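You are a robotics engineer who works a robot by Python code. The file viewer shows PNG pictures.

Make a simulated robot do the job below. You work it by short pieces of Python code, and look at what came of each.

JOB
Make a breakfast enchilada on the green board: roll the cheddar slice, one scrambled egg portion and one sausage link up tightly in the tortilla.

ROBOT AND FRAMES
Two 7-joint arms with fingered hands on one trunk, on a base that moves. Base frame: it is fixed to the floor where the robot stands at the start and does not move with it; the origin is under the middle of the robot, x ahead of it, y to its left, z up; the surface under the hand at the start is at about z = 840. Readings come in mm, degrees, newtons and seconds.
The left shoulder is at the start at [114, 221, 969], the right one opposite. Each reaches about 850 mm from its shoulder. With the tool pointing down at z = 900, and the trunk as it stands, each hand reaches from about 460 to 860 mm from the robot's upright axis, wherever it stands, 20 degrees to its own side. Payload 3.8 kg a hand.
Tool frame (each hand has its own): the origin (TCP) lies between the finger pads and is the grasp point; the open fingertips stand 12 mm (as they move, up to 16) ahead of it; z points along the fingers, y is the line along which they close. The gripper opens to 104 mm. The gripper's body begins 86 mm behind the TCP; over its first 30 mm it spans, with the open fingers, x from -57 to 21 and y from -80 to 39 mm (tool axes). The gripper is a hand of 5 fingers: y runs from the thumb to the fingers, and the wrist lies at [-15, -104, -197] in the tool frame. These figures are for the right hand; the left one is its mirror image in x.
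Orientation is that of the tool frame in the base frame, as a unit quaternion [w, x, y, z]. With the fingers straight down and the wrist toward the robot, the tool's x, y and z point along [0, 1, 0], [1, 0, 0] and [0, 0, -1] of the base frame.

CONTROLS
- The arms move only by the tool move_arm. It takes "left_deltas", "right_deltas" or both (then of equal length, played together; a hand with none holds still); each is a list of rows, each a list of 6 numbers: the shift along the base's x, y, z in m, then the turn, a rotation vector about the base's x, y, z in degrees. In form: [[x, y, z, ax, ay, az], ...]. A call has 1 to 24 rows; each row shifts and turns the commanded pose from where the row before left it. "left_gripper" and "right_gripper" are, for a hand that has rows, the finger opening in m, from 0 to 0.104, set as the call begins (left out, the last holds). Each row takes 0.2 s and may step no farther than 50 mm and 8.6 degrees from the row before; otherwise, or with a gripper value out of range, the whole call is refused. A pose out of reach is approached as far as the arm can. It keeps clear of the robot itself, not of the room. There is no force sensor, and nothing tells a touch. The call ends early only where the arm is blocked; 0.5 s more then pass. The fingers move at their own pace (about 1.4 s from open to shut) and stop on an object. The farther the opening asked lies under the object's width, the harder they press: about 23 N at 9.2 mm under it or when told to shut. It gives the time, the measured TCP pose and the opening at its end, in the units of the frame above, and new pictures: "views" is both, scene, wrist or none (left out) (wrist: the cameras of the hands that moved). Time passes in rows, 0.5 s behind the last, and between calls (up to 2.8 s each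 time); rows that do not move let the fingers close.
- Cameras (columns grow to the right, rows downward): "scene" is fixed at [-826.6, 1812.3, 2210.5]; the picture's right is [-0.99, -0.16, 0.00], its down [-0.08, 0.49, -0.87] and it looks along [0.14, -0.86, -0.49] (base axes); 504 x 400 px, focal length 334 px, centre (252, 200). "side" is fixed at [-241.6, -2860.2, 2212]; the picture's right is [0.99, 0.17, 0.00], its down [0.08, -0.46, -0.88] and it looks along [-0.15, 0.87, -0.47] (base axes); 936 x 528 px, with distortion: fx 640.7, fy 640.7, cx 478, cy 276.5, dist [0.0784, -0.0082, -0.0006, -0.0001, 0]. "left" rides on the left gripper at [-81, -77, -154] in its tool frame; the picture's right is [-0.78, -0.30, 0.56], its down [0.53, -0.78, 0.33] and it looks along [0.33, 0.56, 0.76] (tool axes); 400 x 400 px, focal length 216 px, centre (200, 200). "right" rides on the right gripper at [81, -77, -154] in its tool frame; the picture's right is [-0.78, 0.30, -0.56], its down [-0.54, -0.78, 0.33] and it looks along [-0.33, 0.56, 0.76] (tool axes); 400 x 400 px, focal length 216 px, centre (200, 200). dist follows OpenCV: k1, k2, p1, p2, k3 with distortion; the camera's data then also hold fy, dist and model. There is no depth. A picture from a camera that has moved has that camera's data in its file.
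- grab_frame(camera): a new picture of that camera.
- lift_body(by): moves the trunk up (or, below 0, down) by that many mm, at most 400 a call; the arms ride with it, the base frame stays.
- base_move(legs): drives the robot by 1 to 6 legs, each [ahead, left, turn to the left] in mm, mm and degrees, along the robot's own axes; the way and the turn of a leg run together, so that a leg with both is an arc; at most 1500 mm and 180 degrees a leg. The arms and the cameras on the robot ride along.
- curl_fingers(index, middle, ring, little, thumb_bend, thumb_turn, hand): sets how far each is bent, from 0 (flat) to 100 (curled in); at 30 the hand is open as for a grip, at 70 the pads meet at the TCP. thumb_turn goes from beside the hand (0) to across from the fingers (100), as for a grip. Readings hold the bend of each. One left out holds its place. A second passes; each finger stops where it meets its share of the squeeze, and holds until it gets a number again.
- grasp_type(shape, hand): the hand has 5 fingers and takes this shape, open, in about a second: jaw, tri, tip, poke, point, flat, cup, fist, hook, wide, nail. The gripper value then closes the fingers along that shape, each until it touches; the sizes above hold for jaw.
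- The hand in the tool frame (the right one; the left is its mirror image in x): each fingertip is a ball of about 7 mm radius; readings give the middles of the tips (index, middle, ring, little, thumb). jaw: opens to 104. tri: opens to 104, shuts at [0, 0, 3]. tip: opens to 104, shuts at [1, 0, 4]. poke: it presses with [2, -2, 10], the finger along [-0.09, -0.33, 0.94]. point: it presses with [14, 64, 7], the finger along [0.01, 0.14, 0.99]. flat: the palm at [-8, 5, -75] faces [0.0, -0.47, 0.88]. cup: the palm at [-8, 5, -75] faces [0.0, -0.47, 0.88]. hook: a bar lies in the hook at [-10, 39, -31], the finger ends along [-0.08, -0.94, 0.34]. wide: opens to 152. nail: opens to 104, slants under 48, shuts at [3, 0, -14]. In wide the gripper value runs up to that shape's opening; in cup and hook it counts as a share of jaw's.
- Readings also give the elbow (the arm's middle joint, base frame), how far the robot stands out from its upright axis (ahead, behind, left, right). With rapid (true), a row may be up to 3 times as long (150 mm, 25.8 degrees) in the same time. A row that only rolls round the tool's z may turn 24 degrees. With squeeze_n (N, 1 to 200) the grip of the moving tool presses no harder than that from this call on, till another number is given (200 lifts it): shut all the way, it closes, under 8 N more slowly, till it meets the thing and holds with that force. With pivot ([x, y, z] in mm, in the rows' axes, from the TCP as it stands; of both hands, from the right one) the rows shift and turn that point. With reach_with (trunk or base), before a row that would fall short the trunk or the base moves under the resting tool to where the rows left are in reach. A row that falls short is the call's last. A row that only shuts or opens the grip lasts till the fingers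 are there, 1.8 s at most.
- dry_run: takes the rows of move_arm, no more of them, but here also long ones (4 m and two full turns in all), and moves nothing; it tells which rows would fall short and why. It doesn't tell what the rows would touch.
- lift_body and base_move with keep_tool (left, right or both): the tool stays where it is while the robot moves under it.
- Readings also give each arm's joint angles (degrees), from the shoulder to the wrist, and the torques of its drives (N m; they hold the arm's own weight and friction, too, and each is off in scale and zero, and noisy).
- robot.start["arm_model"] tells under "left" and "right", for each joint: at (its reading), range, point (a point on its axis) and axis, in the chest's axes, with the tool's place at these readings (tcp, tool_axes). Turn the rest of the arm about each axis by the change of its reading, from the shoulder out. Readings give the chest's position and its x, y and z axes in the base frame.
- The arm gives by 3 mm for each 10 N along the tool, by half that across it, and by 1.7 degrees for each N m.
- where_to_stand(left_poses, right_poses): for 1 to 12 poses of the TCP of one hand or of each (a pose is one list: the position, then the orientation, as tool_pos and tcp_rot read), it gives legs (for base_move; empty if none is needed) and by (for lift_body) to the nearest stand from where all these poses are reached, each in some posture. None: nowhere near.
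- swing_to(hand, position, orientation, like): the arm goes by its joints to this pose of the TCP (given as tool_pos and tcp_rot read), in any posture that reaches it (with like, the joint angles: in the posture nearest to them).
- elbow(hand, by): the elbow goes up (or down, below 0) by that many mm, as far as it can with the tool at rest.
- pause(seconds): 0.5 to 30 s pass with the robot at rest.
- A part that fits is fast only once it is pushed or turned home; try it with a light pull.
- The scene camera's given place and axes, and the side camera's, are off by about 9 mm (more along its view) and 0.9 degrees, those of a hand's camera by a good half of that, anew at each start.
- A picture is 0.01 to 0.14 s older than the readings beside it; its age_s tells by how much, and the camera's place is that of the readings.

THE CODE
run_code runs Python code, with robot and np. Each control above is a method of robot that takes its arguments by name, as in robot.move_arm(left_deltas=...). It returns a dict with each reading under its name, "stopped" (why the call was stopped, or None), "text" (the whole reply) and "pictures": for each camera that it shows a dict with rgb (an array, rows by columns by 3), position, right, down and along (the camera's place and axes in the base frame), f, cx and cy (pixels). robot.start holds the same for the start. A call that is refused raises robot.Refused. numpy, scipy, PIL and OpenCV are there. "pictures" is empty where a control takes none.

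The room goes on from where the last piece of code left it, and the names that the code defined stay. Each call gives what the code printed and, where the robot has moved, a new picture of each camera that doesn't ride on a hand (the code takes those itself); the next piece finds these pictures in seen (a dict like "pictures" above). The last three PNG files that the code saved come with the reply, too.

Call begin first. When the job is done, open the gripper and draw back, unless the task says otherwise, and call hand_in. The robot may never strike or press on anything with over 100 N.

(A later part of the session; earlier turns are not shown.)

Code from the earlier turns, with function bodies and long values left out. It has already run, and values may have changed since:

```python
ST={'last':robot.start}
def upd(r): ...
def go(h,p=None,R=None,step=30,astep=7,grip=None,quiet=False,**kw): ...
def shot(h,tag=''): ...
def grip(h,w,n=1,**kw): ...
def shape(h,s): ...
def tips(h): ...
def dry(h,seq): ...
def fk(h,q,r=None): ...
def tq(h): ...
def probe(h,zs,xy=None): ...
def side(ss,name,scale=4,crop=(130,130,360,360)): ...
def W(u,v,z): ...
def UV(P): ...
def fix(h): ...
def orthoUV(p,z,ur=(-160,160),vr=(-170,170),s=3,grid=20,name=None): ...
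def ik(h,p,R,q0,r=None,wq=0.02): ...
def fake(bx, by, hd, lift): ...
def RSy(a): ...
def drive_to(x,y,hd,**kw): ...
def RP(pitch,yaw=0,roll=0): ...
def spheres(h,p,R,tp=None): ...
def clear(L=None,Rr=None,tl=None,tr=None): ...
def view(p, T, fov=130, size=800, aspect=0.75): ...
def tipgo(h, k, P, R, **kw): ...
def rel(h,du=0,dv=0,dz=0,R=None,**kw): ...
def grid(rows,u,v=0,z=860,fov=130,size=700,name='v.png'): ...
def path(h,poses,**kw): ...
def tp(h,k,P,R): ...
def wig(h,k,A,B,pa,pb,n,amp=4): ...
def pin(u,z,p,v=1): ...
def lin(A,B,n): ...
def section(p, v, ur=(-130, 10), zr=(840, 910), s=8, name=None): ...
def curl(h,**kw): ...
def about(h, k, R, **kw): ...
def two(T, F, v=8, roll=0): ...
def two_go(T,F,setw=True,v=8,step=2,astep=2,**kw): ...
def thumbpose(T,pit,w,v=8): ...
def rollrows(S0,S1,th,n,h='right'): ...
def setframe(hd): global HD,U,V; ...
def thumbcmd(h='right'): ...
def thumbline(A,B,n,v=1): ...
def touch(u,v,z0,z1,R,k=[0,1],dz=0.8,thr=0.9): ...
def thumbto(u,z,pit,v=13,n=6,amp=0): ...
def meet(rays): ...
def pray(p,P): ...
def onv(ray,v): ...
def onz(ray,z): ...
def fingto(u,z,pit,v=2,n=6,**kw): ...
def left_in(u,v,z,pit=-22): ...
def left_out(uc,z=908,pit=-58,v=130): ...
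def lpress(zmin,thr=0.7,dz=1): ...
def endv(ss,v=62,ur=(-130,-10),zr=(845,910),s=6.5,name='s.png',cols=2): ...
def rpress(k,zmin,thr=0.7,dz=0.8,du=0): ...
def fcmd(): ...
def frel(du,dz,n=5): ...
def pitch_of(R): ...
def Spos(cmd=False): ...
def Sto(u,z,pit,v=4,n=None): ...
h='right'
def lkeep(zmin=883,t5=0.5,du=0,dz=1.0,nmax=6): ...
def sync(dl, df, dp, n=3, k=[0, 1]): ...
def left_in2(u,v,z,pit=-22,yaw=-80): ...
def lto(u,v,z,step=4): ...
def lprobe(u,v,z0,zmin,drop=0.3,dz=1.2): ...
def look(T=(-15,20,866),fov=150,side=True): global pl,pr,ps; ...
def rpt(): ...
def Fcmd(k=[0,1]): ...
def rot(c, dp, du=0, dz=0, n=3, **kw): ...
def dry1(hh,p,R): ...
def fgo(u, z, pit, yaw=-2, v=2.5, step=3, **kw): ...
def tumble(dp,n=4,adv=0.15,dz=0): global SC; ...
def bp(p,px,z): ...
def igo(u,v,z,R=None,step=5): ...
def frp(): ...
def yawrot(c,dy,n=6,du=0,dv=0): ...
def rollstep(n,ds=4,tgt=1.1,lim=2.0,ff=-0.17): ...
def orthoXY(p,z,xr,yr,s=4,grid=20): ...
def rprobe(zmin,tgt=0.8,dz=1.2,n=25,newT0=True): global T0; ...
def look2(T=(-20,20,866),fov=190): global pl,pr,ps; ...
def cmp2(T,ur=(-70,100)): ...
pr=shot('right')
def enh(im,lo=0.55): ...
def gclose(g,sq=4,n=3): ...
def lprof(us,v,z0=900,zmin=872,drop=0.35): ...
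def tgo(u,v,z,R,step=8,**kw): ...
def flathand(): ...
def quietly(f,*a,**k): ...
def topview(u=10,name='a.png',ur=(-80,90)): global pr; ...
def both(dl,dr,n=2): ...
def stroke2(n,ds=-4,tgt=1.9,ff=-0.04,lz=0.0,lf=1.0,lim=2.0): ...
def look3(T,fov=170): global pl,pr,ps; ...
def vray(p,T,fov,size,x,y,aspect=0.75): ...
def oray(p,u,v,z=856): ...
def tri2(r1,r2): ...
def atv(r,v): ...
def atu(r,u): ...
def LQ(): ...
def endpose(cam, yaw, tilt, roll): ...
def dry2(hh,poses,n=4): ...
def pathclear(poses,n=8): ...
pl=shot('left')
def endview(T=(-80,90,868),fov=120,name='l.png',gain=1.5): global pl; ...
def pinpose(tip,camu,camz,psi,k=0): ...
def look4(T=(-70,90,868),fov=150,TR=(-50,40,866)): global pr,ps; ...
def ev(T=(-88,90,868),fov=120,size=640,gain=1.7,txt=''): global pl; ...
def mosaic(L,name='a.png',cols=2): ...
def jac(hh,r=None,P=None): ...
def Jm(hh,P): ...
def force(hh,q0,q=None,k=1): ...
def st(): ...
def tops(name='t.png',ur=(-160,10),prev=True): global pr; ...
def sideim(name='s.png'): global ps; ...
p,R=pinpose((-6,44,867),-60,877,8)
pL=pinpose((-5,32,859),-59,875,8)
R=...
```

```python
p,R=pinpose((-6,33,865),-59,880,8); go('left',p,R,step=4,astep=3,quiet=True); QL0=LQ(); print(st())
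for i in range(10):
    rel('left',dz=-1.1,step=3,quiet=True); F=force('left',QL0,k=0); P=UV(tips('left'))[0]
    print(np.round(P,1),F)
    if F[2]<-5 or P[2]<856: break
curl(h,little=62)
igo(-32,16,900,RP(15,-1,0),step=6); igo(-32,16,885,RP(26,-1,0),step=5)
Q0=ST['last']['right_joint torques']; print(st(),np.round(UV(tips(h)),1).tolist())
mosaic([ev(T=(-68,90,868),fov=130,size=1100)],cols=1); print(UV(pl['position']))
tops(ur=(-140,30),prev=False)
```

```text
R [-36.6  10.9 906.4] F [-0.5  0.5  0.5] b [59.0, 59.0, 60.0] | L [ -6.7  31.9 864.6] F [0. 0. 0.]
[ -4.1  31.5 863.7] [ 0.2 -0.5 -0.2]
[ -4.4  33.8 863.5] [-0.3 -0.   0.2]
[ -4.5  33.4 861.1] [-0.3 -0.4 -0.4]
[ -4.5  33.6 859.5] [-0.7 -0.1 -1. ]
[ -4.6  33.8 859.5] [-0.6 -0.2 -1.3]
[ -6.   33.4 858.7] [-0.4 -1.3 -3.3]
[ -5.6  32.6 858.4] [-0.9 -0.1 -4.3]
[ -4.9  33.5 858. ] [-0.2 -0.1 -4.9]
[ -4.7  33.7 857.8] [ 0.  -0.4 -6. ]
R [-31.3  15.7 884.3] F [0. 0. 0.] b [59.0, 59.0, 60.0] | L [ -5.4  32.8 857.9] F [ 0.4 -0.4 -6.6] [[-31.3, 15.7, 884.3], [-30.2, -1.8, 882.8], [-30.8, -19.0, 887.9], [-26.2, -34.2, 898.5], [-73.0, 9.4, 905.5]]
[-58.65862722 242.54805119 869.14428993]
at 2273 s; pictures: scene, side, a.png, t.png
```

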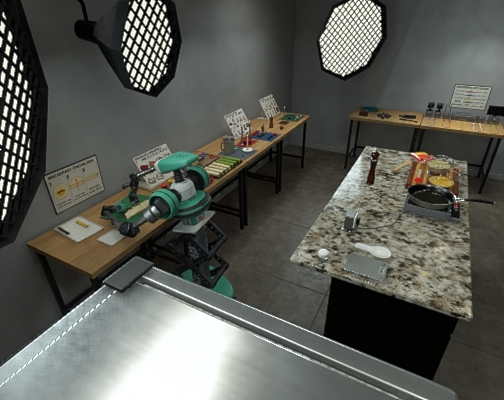

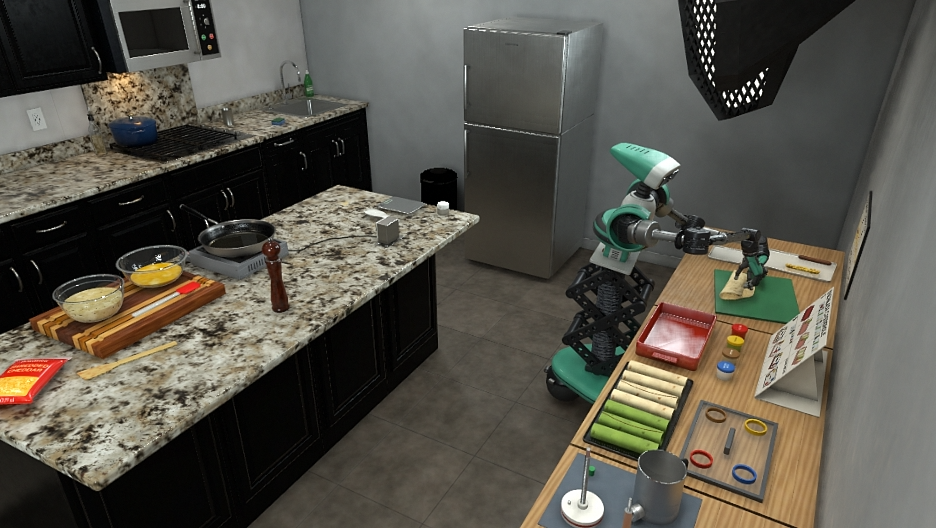

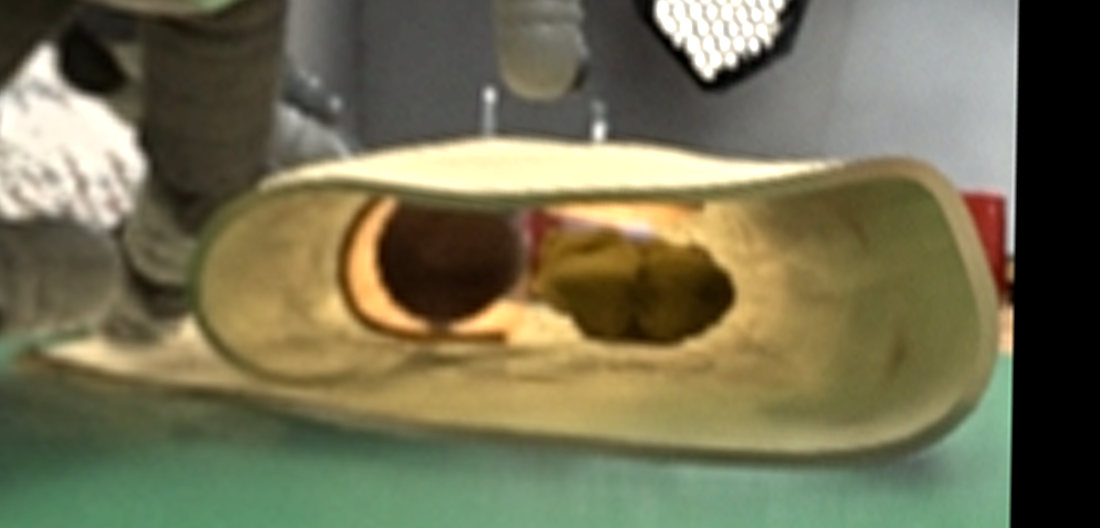

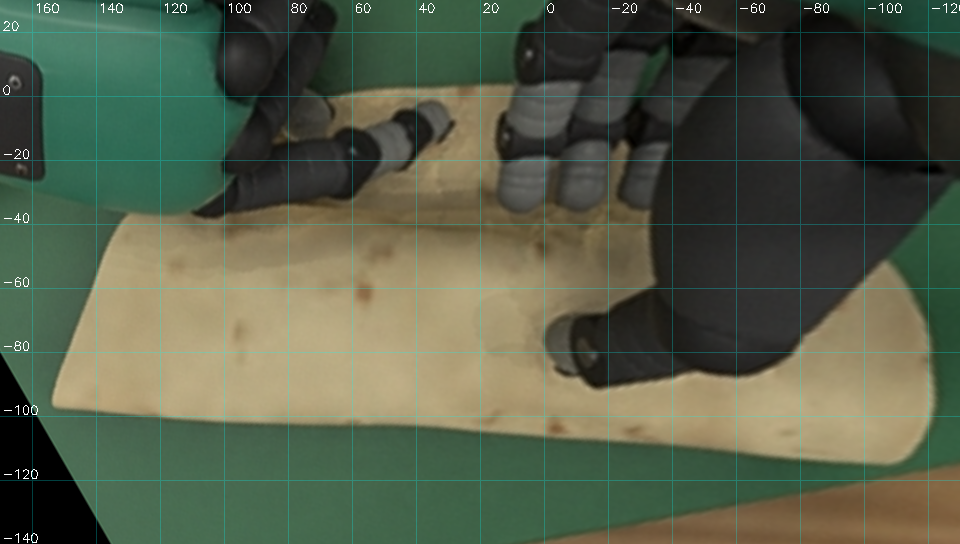

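```python
TE=(-72,90,868)
def st():
    r=ST['last']; T=UV(tips(h)); return f"R {np.round(T[0],1)} th {np.round(T[4],1)} F {force(h,Q0)} b {r['right_bend'][:3]} {r['right_bend'][4]} | L {np.round(UV(tips('left'))[0],1)} F {force('left',QL0,k=0)}"
L=[]
for i,(u,z) in enumerate([(-31.5,874),(-32,867.5),(-35.5,865),(-38.5,863.5)]):
    igo(u,16,z,step=2.5); print(st()); L.append(ev(T=TE,fov=130,txt=str(i)))
mosaic(L); tops(ur=(-140,30))
```

```text
R [-30.   15.  874.9] th [-71.6   8.7 896.1] F [-0.  -0.1 -0. ] b [59.0, 59.0, 60.0] 57.0 | L [ -5.2  32.3 857.8] F [ 0.2  0.4 -6.1]
R [-33.7  15.7 868. ] th [-75.4   9.3 889.2] F [-0.9 -0.6 -1.4] b [59.0, 59.0, 60.0] 57.0 | L [ -4.5  33.3 858.2] F [ 0.6 -0.5 -6.7]
R [-34.   16.9 866.1] th [-75.6  10.5 887.3] F [-1.4 -0.3 -3.8] b [59.0, 59.0, 60.0] 57.0 | L [ -4.5  33.  858.1] F [ 0.3  0.3 -6.3]
R [-35.3  15.2 864.1] th [-75.6   9.  884.2] F [-3.1 -1.1 -7.4] b [60.0, 59.0, 60.0] 56.0 | L [ -5.2  33.  858. ] F [ 0.6  0.2 -6.5]
at 2278 s; pictures: scene, side, a.png, t.png
```

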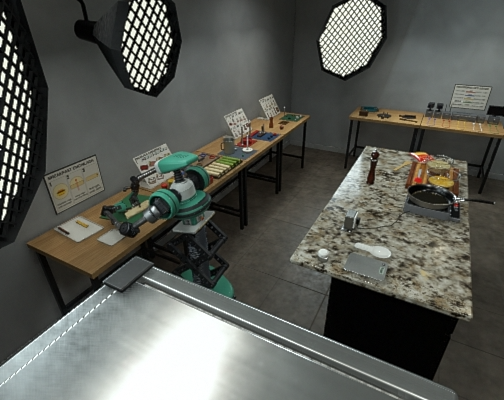

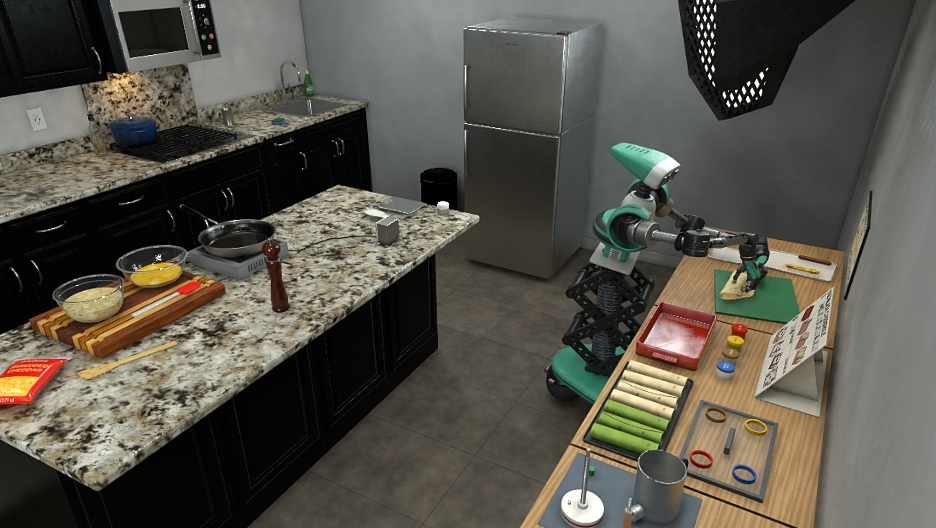

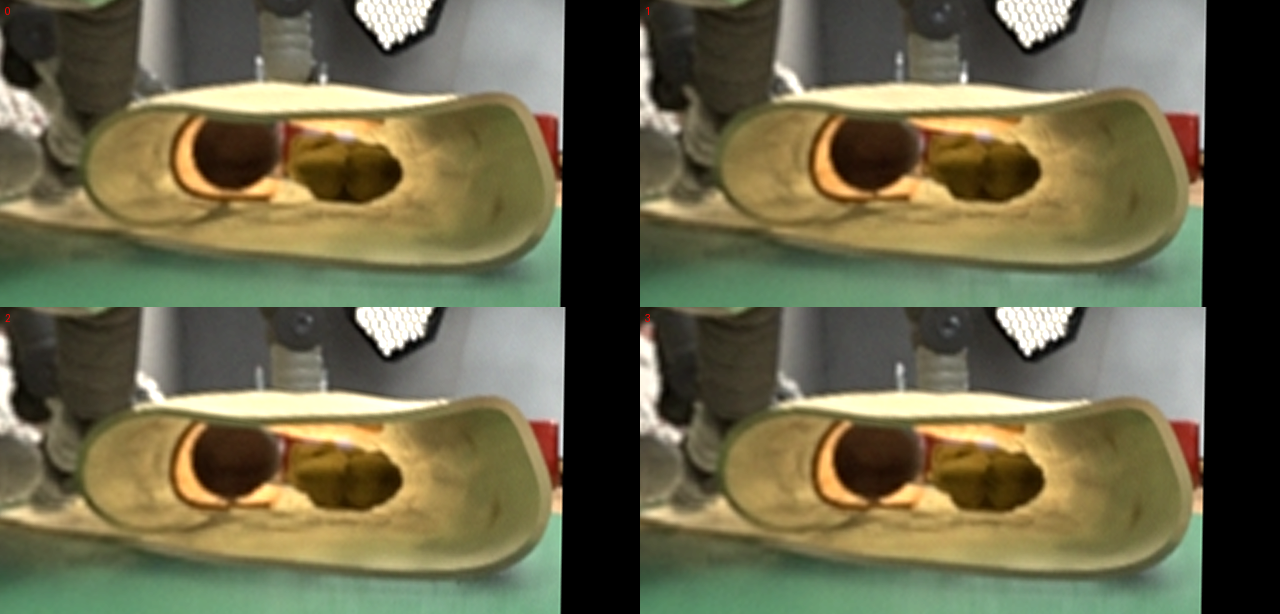

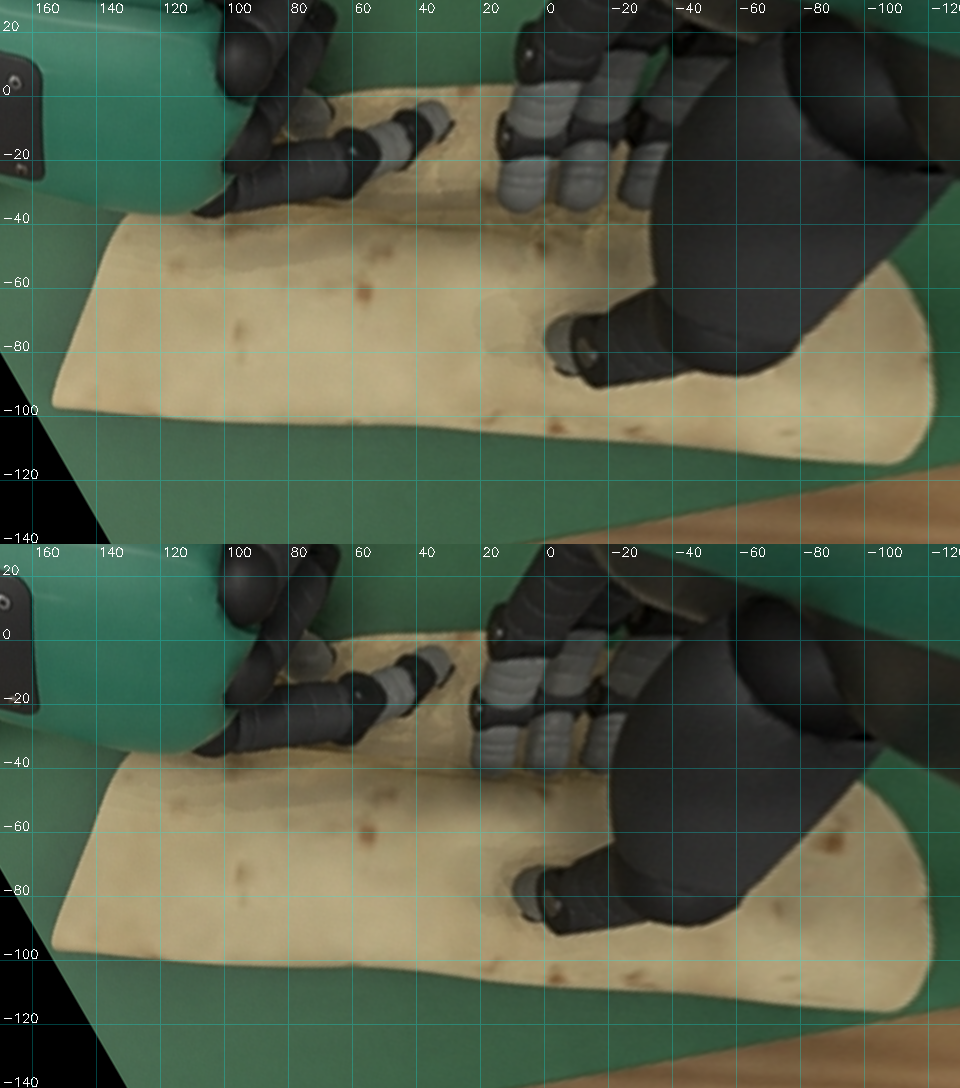

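```python
L=[]
rot((-35,864),7,du=0.5,dz=-1,n=4); print(st()); L.append(ev(T=TE,fov=130,txt='0'))
upd(robot.move_arm(right_deltas=[[0]*6],squeeze_n=5))
curl(h,index=68,middle=68,ring=68,thumb_bend=66); print(st()); L.append(ev(T=TE,fov=130,txt='1'))
upd(robot.pause(seconds=0.7)); print(st(),np.round(UV(tips(h)),1).tolist()); L.append(ev(T=TE,fov=130,txt='2'))
mosaic(L); tops(ur=(-140,30))
```

```text
R [[-37.3, 15.4, 862.2], [-36.8, -1.4, 862.7], [-75.6, 10.3, 888.2]] 32.5 14.63 [-0.5, 0.23, -0.4, -0.09] 60.0 59.0 56.0 | L [ -4.8  34.1 858.5] -0.38
R [-37.3  15.4 862.2] th [-75.6  10.3 888.2] F [-2.7 -1.2 -2.8] b [60.0, 59.0, 61.0] 56.0 | L [ -4.8  34.1 858.5] F [ 0.6 -0.4 -6.5]
R [-39.4  17.2 863.3] th [-74.   10.7 885.3] F [-2.3  0.1 -2.4] b [62.0, 62.0, 65.0] 59.0 | L [ -5.1  32.4 858.3] F [ 0.8 -0.2 -6.4]
R [-39.4  17.1 863.6] th [-74.   10.8 885.6] F [-2.   0.4 -3.1] b [62.0, 63.0, 67.0] 61.0 | L [ -5.1  32.5 858.2] F [ 0.3  0.  -6.1] [[-39.4, 17.1, 863.6], [-41.0, -1.2, 863.8], [-42.6, -17.5, 869.4], [-29.5, -33.5, 876.2], [-74.0, 10.8, 885.6]]
at 2282 s; pictures: scene, side, a.png, t.png
```

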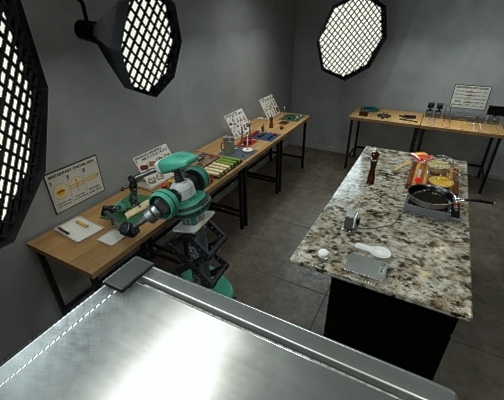

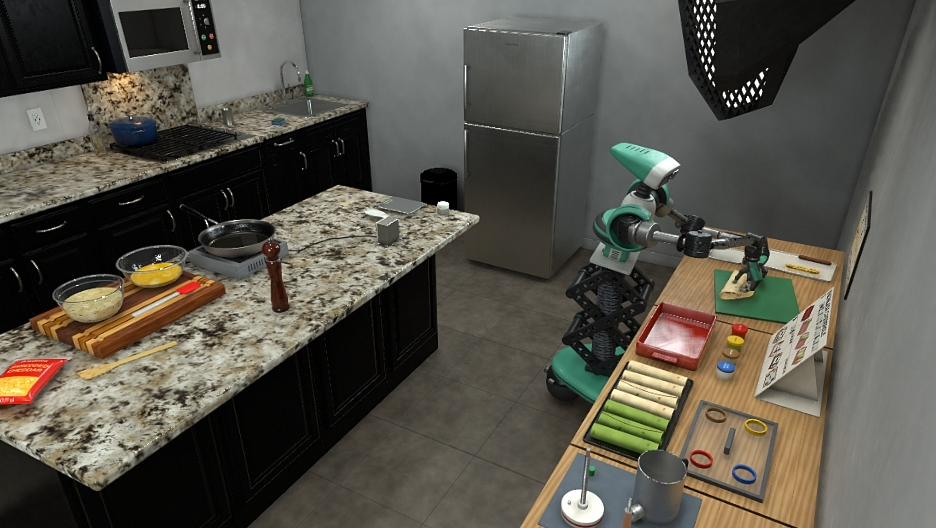

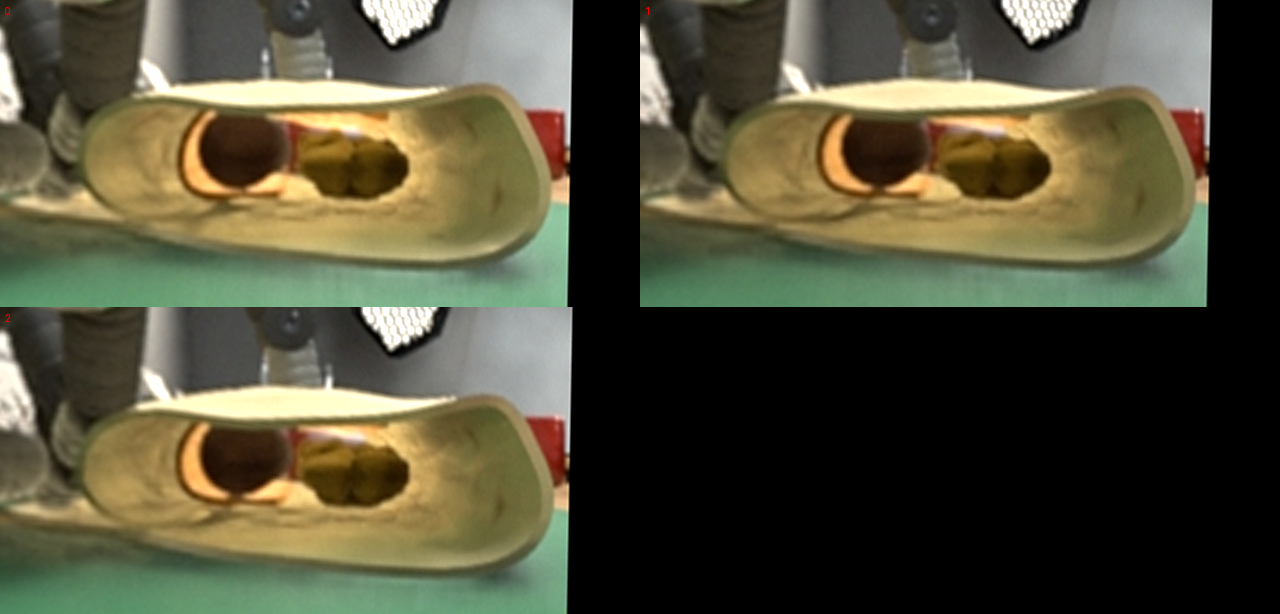

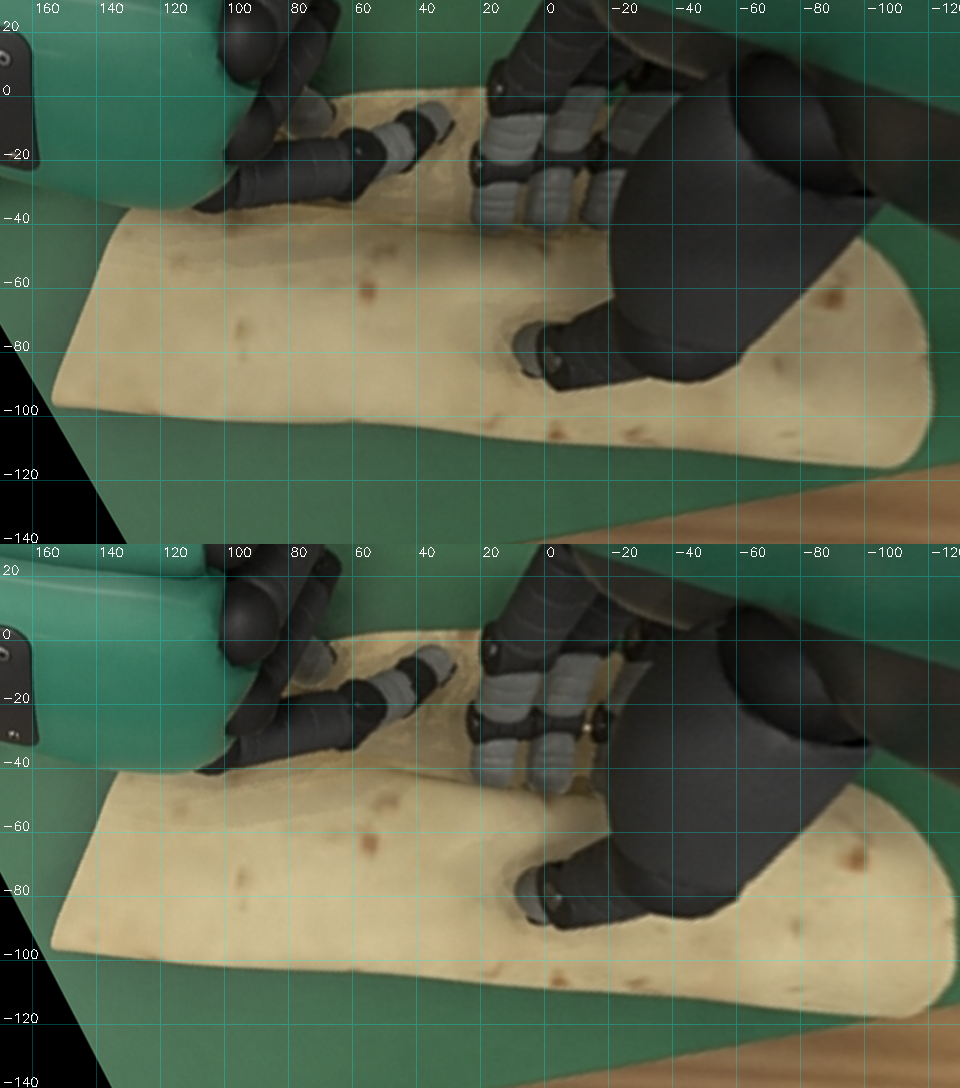

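```python
L=[]
for i in range(4):
    rel(h,dz=1.6,step=1,quiet=True); print(st(),ST['last']['right_joint torques']); L.append(ev(T=TE,fov=130,txt=str(i)))
mosaic(L); tops(ur=(-140,30)); sideim()
```

```text
R [-39.5  15.4 863.5] th [-73.8   9.5 885.1] F [-2.2 -0.5 -2.7] b [62.0, 63.0, 67.0] 61.0 | L [ -4.9  32.4 858.1] F [ 0.5  0.2 -6.1] [14.79, -0.1, 6.3, -0.16, 0.16, -0.17, -0.01]
R [-41.6  15.9 865.6] th [-76.1  10.3 886.9] F [-2.5 -0.5 -0.1] b [62.0, 63.0, 68.0] 63.0 | L [ -4.9  32.4 858. ] F [ 0.6 -0.1 -6.2] [15.55, -0.37, 7.29, -0.43, 0.29, -0.2, -0.06]
R [-41.3  15.2 867.5] th [-73.5   9.8 886.8] F [-1.7 -0.1  0. ] b [62.0, 63.0, 68.0] 66.0 | L [ -4.9  32.8 858.4] F [ 0.3 -0.7 -6.5] [15.94, -0.88, 7.44, -0.82, 0.18, -0.05, -0.05]
R [-41.2  15.3 867.7] th [-73.4   9.9 887. ] F [-2.  -0.1  0.9] b [62.0, 63.0, 68.0] 66.0 | L [ -5.2  32.6 858.1] F [ 0.9 -0.4 -6.1] [16.47, 0.02, 7.71, -0.18, 0.18, -0.11, 0.08]
at 2286 s; pictures: scene, side, a.png, t.png, s.png
```

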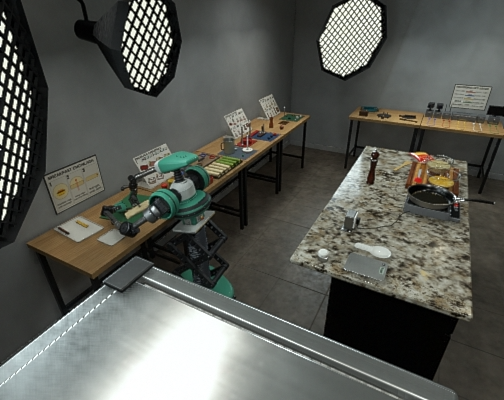

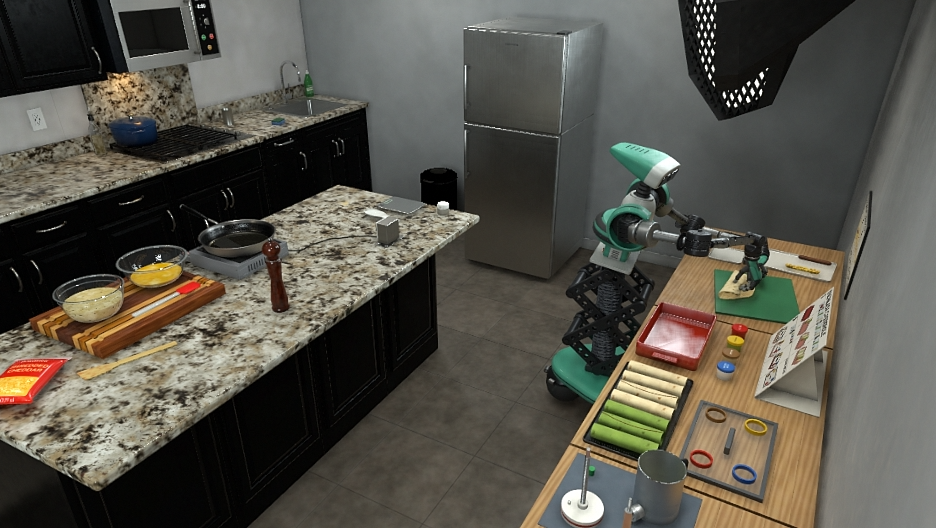

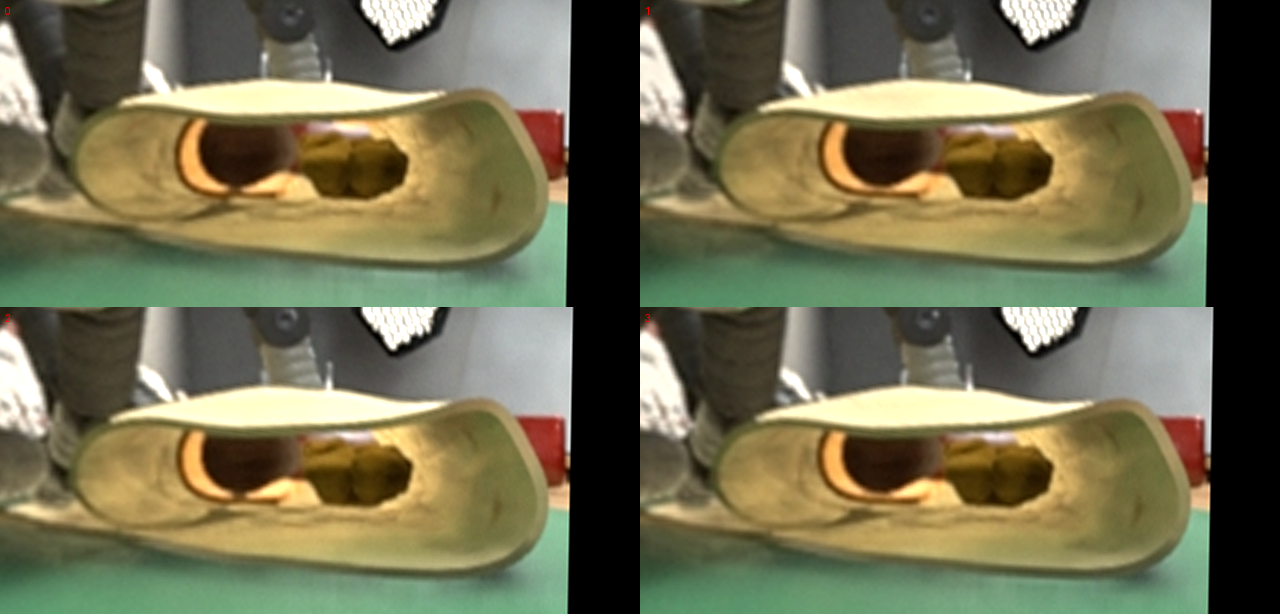

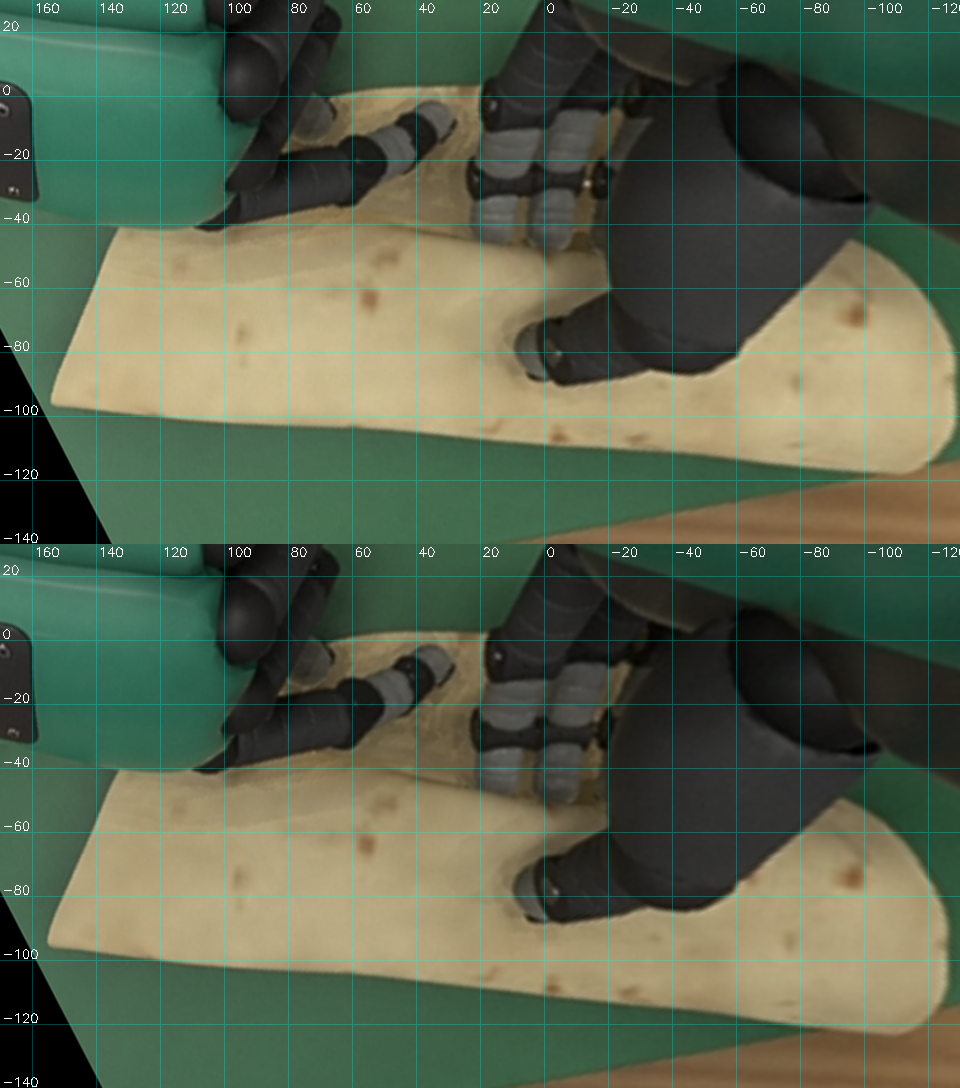

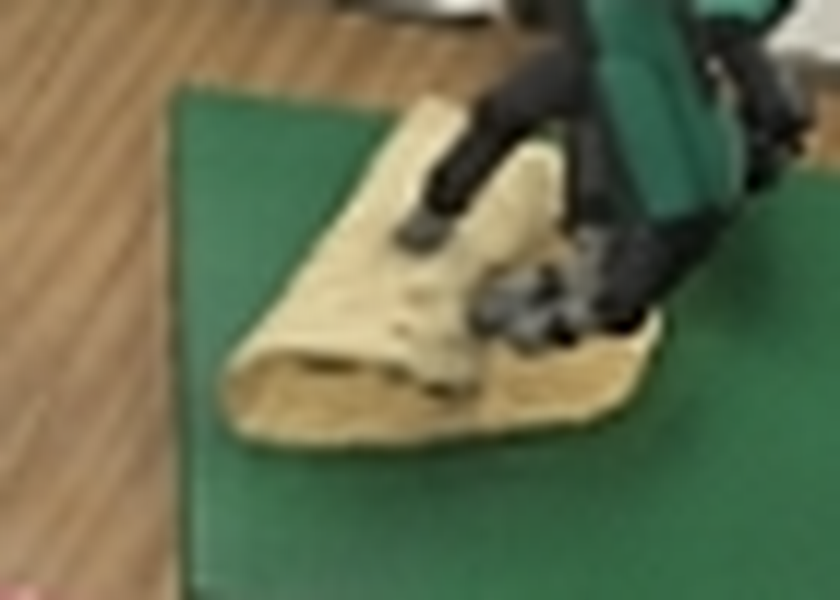

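```python
L=[]; TE=(-78,90,868)
for i in range(4):
    rel(h,du=-2.5,dz=0.7,step=1.3,quiet=True); print(st()); L.append(ev(T=TE,fov=130,txt=str(i)))
mosaic(L); tops(ur=(-140,30)); sideim()
```

```text
R [-44.8  16.4 868.7] th [-77.1  11.1 887.9] F [-2.3 -0.2  1. ] b [62.0, 63.0, 68.0] 66.0 | L [ -5.1  32.9 858.1] F [ 0.6 -0.5 -6.6]
R [-46.2  16.3 869.9] th [-78.4  10.9 889.1] F [-2.6 -0.3  0.5] b [62.0, 63.0, 68.0] 66.0 | L [ -5.1  32.3 858. ] F [ 0.9  0.3 -6.3]
R [-48.7  17.  870.3] th [-80.3  11.4 889.1] F [-3.1 -0.   0.6] b [62.0, 63.0, 68.0] 66.0 | L [ -5.1  32.3 858. ] F [ 1.1  0.2 -6.4]
R [-52.1  17.1 871.2] th [-82.1  11.7 891.1] F [-3.7 -0.4  0.7] b [61.0, 63.0, 68.0] 66.0 | L [ -5.1  32.6 858.3] F [ 1.1 -0.3 -6.6]
at 2290 s; pictures: scene, side, a.png, t.png, s.png
```

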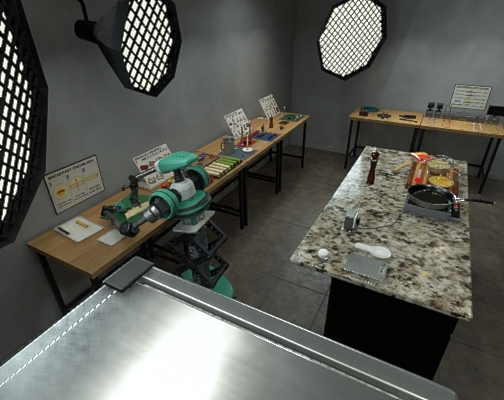

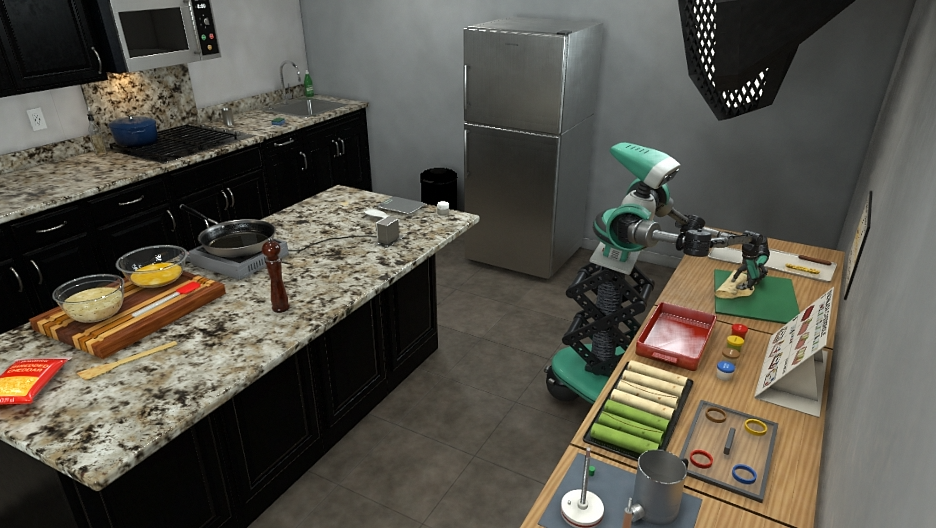

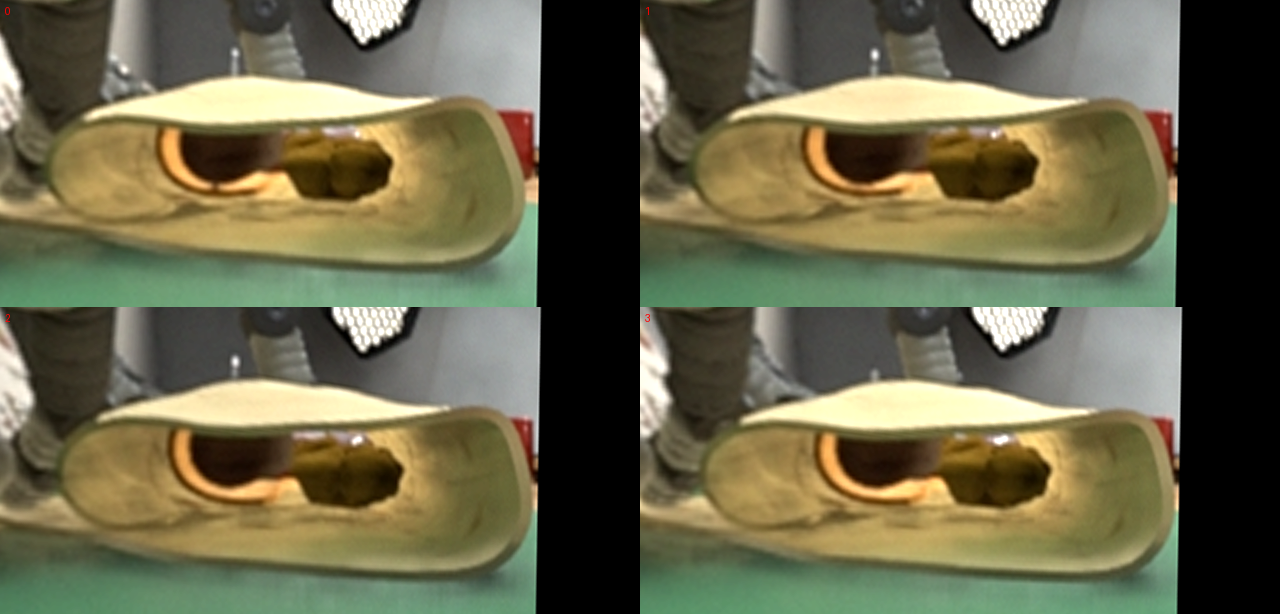

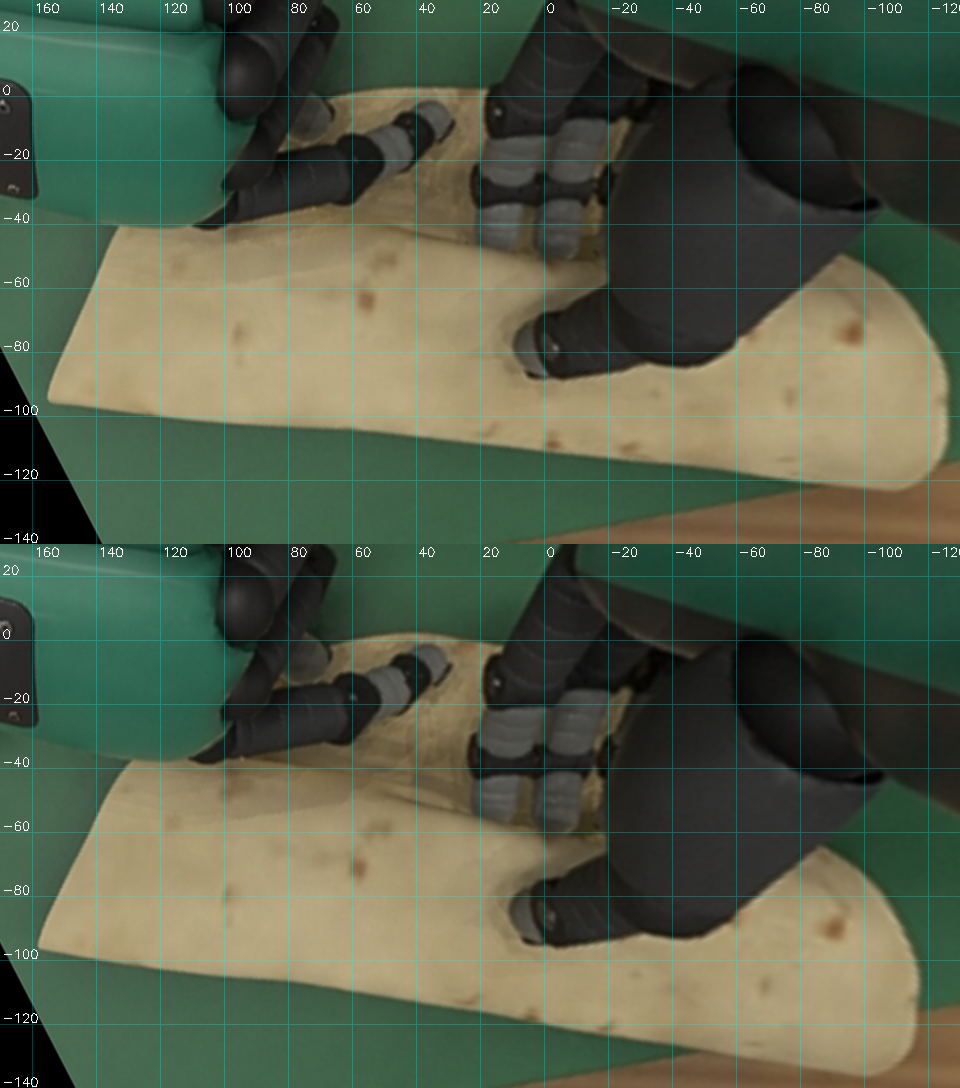

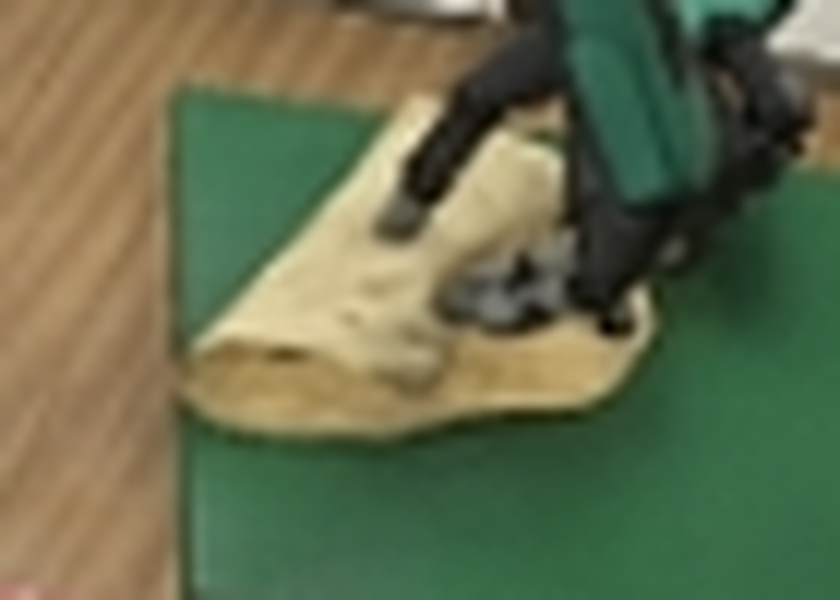

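```python
orthoUV(pr,851,ur=(-200,100),vr=(-130,330),s=2.2,name='a.png'); print(UV(pr['position']))
for v in (20,12,8):
    pL=pinpose((-10,v,859),-68,880,8); a,ra=spheres('left',*pL,None)
    print(v,clear(L=pL),np.round(UV(a[[3,7,32,33,34,35,56]])).tolist())
```

```text
[ -48.59372996   94.32476519 1058.9800382 ]
20 (0, 2, 2, 849, 861) [[-33.0, 42.0, 885.0], [-36.0, 95.0, 906.0], [-12.0, 61.0, 869.0], [-2.0, 85.0, 874.0], [8.0, 109.0, 880.0], [19.0, 132.0, 886.0], [-73.0, 243.0, 882.0]]
12 (-6, 2, 2, 849, 861) [[-33.0, 34.0, 885.0], [-36.0, 87.0, 906.0], [-12.0, 53.0, 869.0], [-2.0, 77.0, 874.0], [8.0, 101.0, 880.0], [19.0, 124.0, 886.0], [-73.0, 235.0, 882.0]]
8 (-8, 2, 2, 849, 861) [[-33.0, 30.0, 885.0], [-36.0, 83.0, 906.0], [-12.0, 49.0, 869.0], [-2.0, 73.0, 874.0], [8.0, 97.0, 880.0], [19.0, 120.0, 886.0], [-73.0, 231.0, 882.0]]
at 2290 s; pictures: a.png
```

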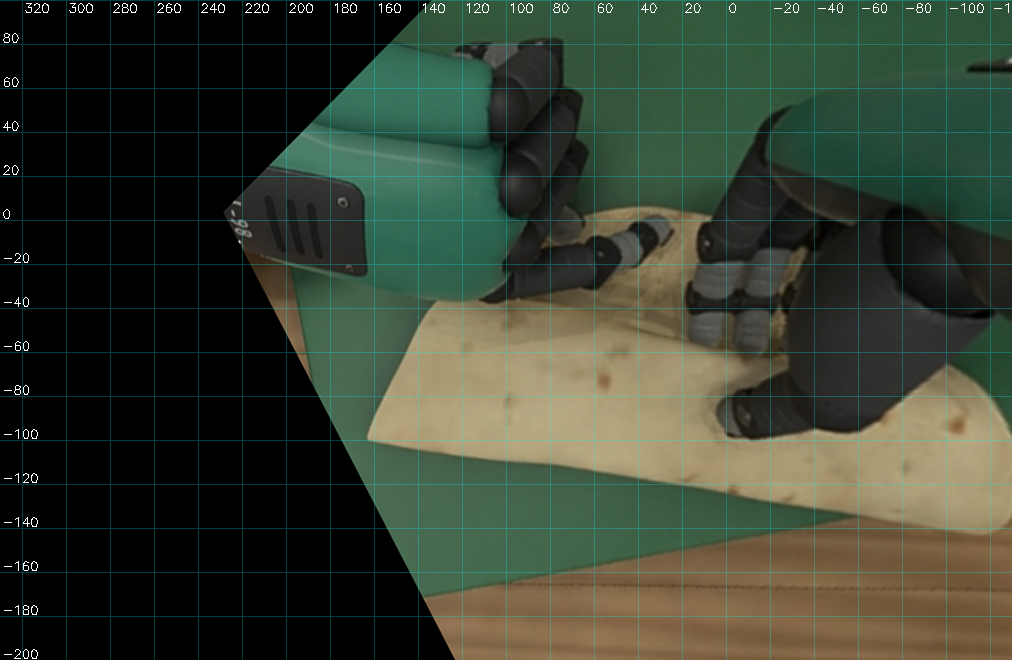

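```python
L=[]; TE=(-80,90,868)
for i in range(4):
    P=UV(tips(h))[1]
    path(h,yawrot((P[0]-15,P[1]),1.5,n=2,du=-2.3,dv=-1.2)); print(st()); L.append(ev(T=TE,fov=130,txt=str(i)))
mosaic(L); tops(ur=(-150,20)); sideim()
```

```text
R [-51.7  17.  870.3] th [-80.4  12.  891.2] F [-3.9 -0.  -0.3] b [60.0, 64.0, 68.0] 66.0 | L [ -5.1  32.5 858.3] F [ 1.2 -0.2 -6.5]
R [-53.7  15.6 868.7] th [-82.4  10.1 889.6] F [-4.4 -0.6 -0.2] b [59.0, 65.0, 68.0] 65.0 | L [ -5.2  32.7 858.2] F [ 1.9 -0.2 -6.6]
R [-58.2  16.  868.9] th [-86.7   9.6 889.8] F [-5.2 -1.  -0.9] b [59.0, 66.0, 68.0] 65.0 | L [ -5.8  33.2 858.1] F [ 1.7 -0.3 -6.5]
R [-58.9  14.2 870. ] th [-86.2   6.8 890. ] F [-5.8 -1.  -1.4] b [59.0, 66.0, 68.0] 65.0 | L [ -7.   33.5 857.6] F [ 2.3 -0.2 -6.4]
at 2294 s; pictures: scene, side, a.png, t.png, s.png
```

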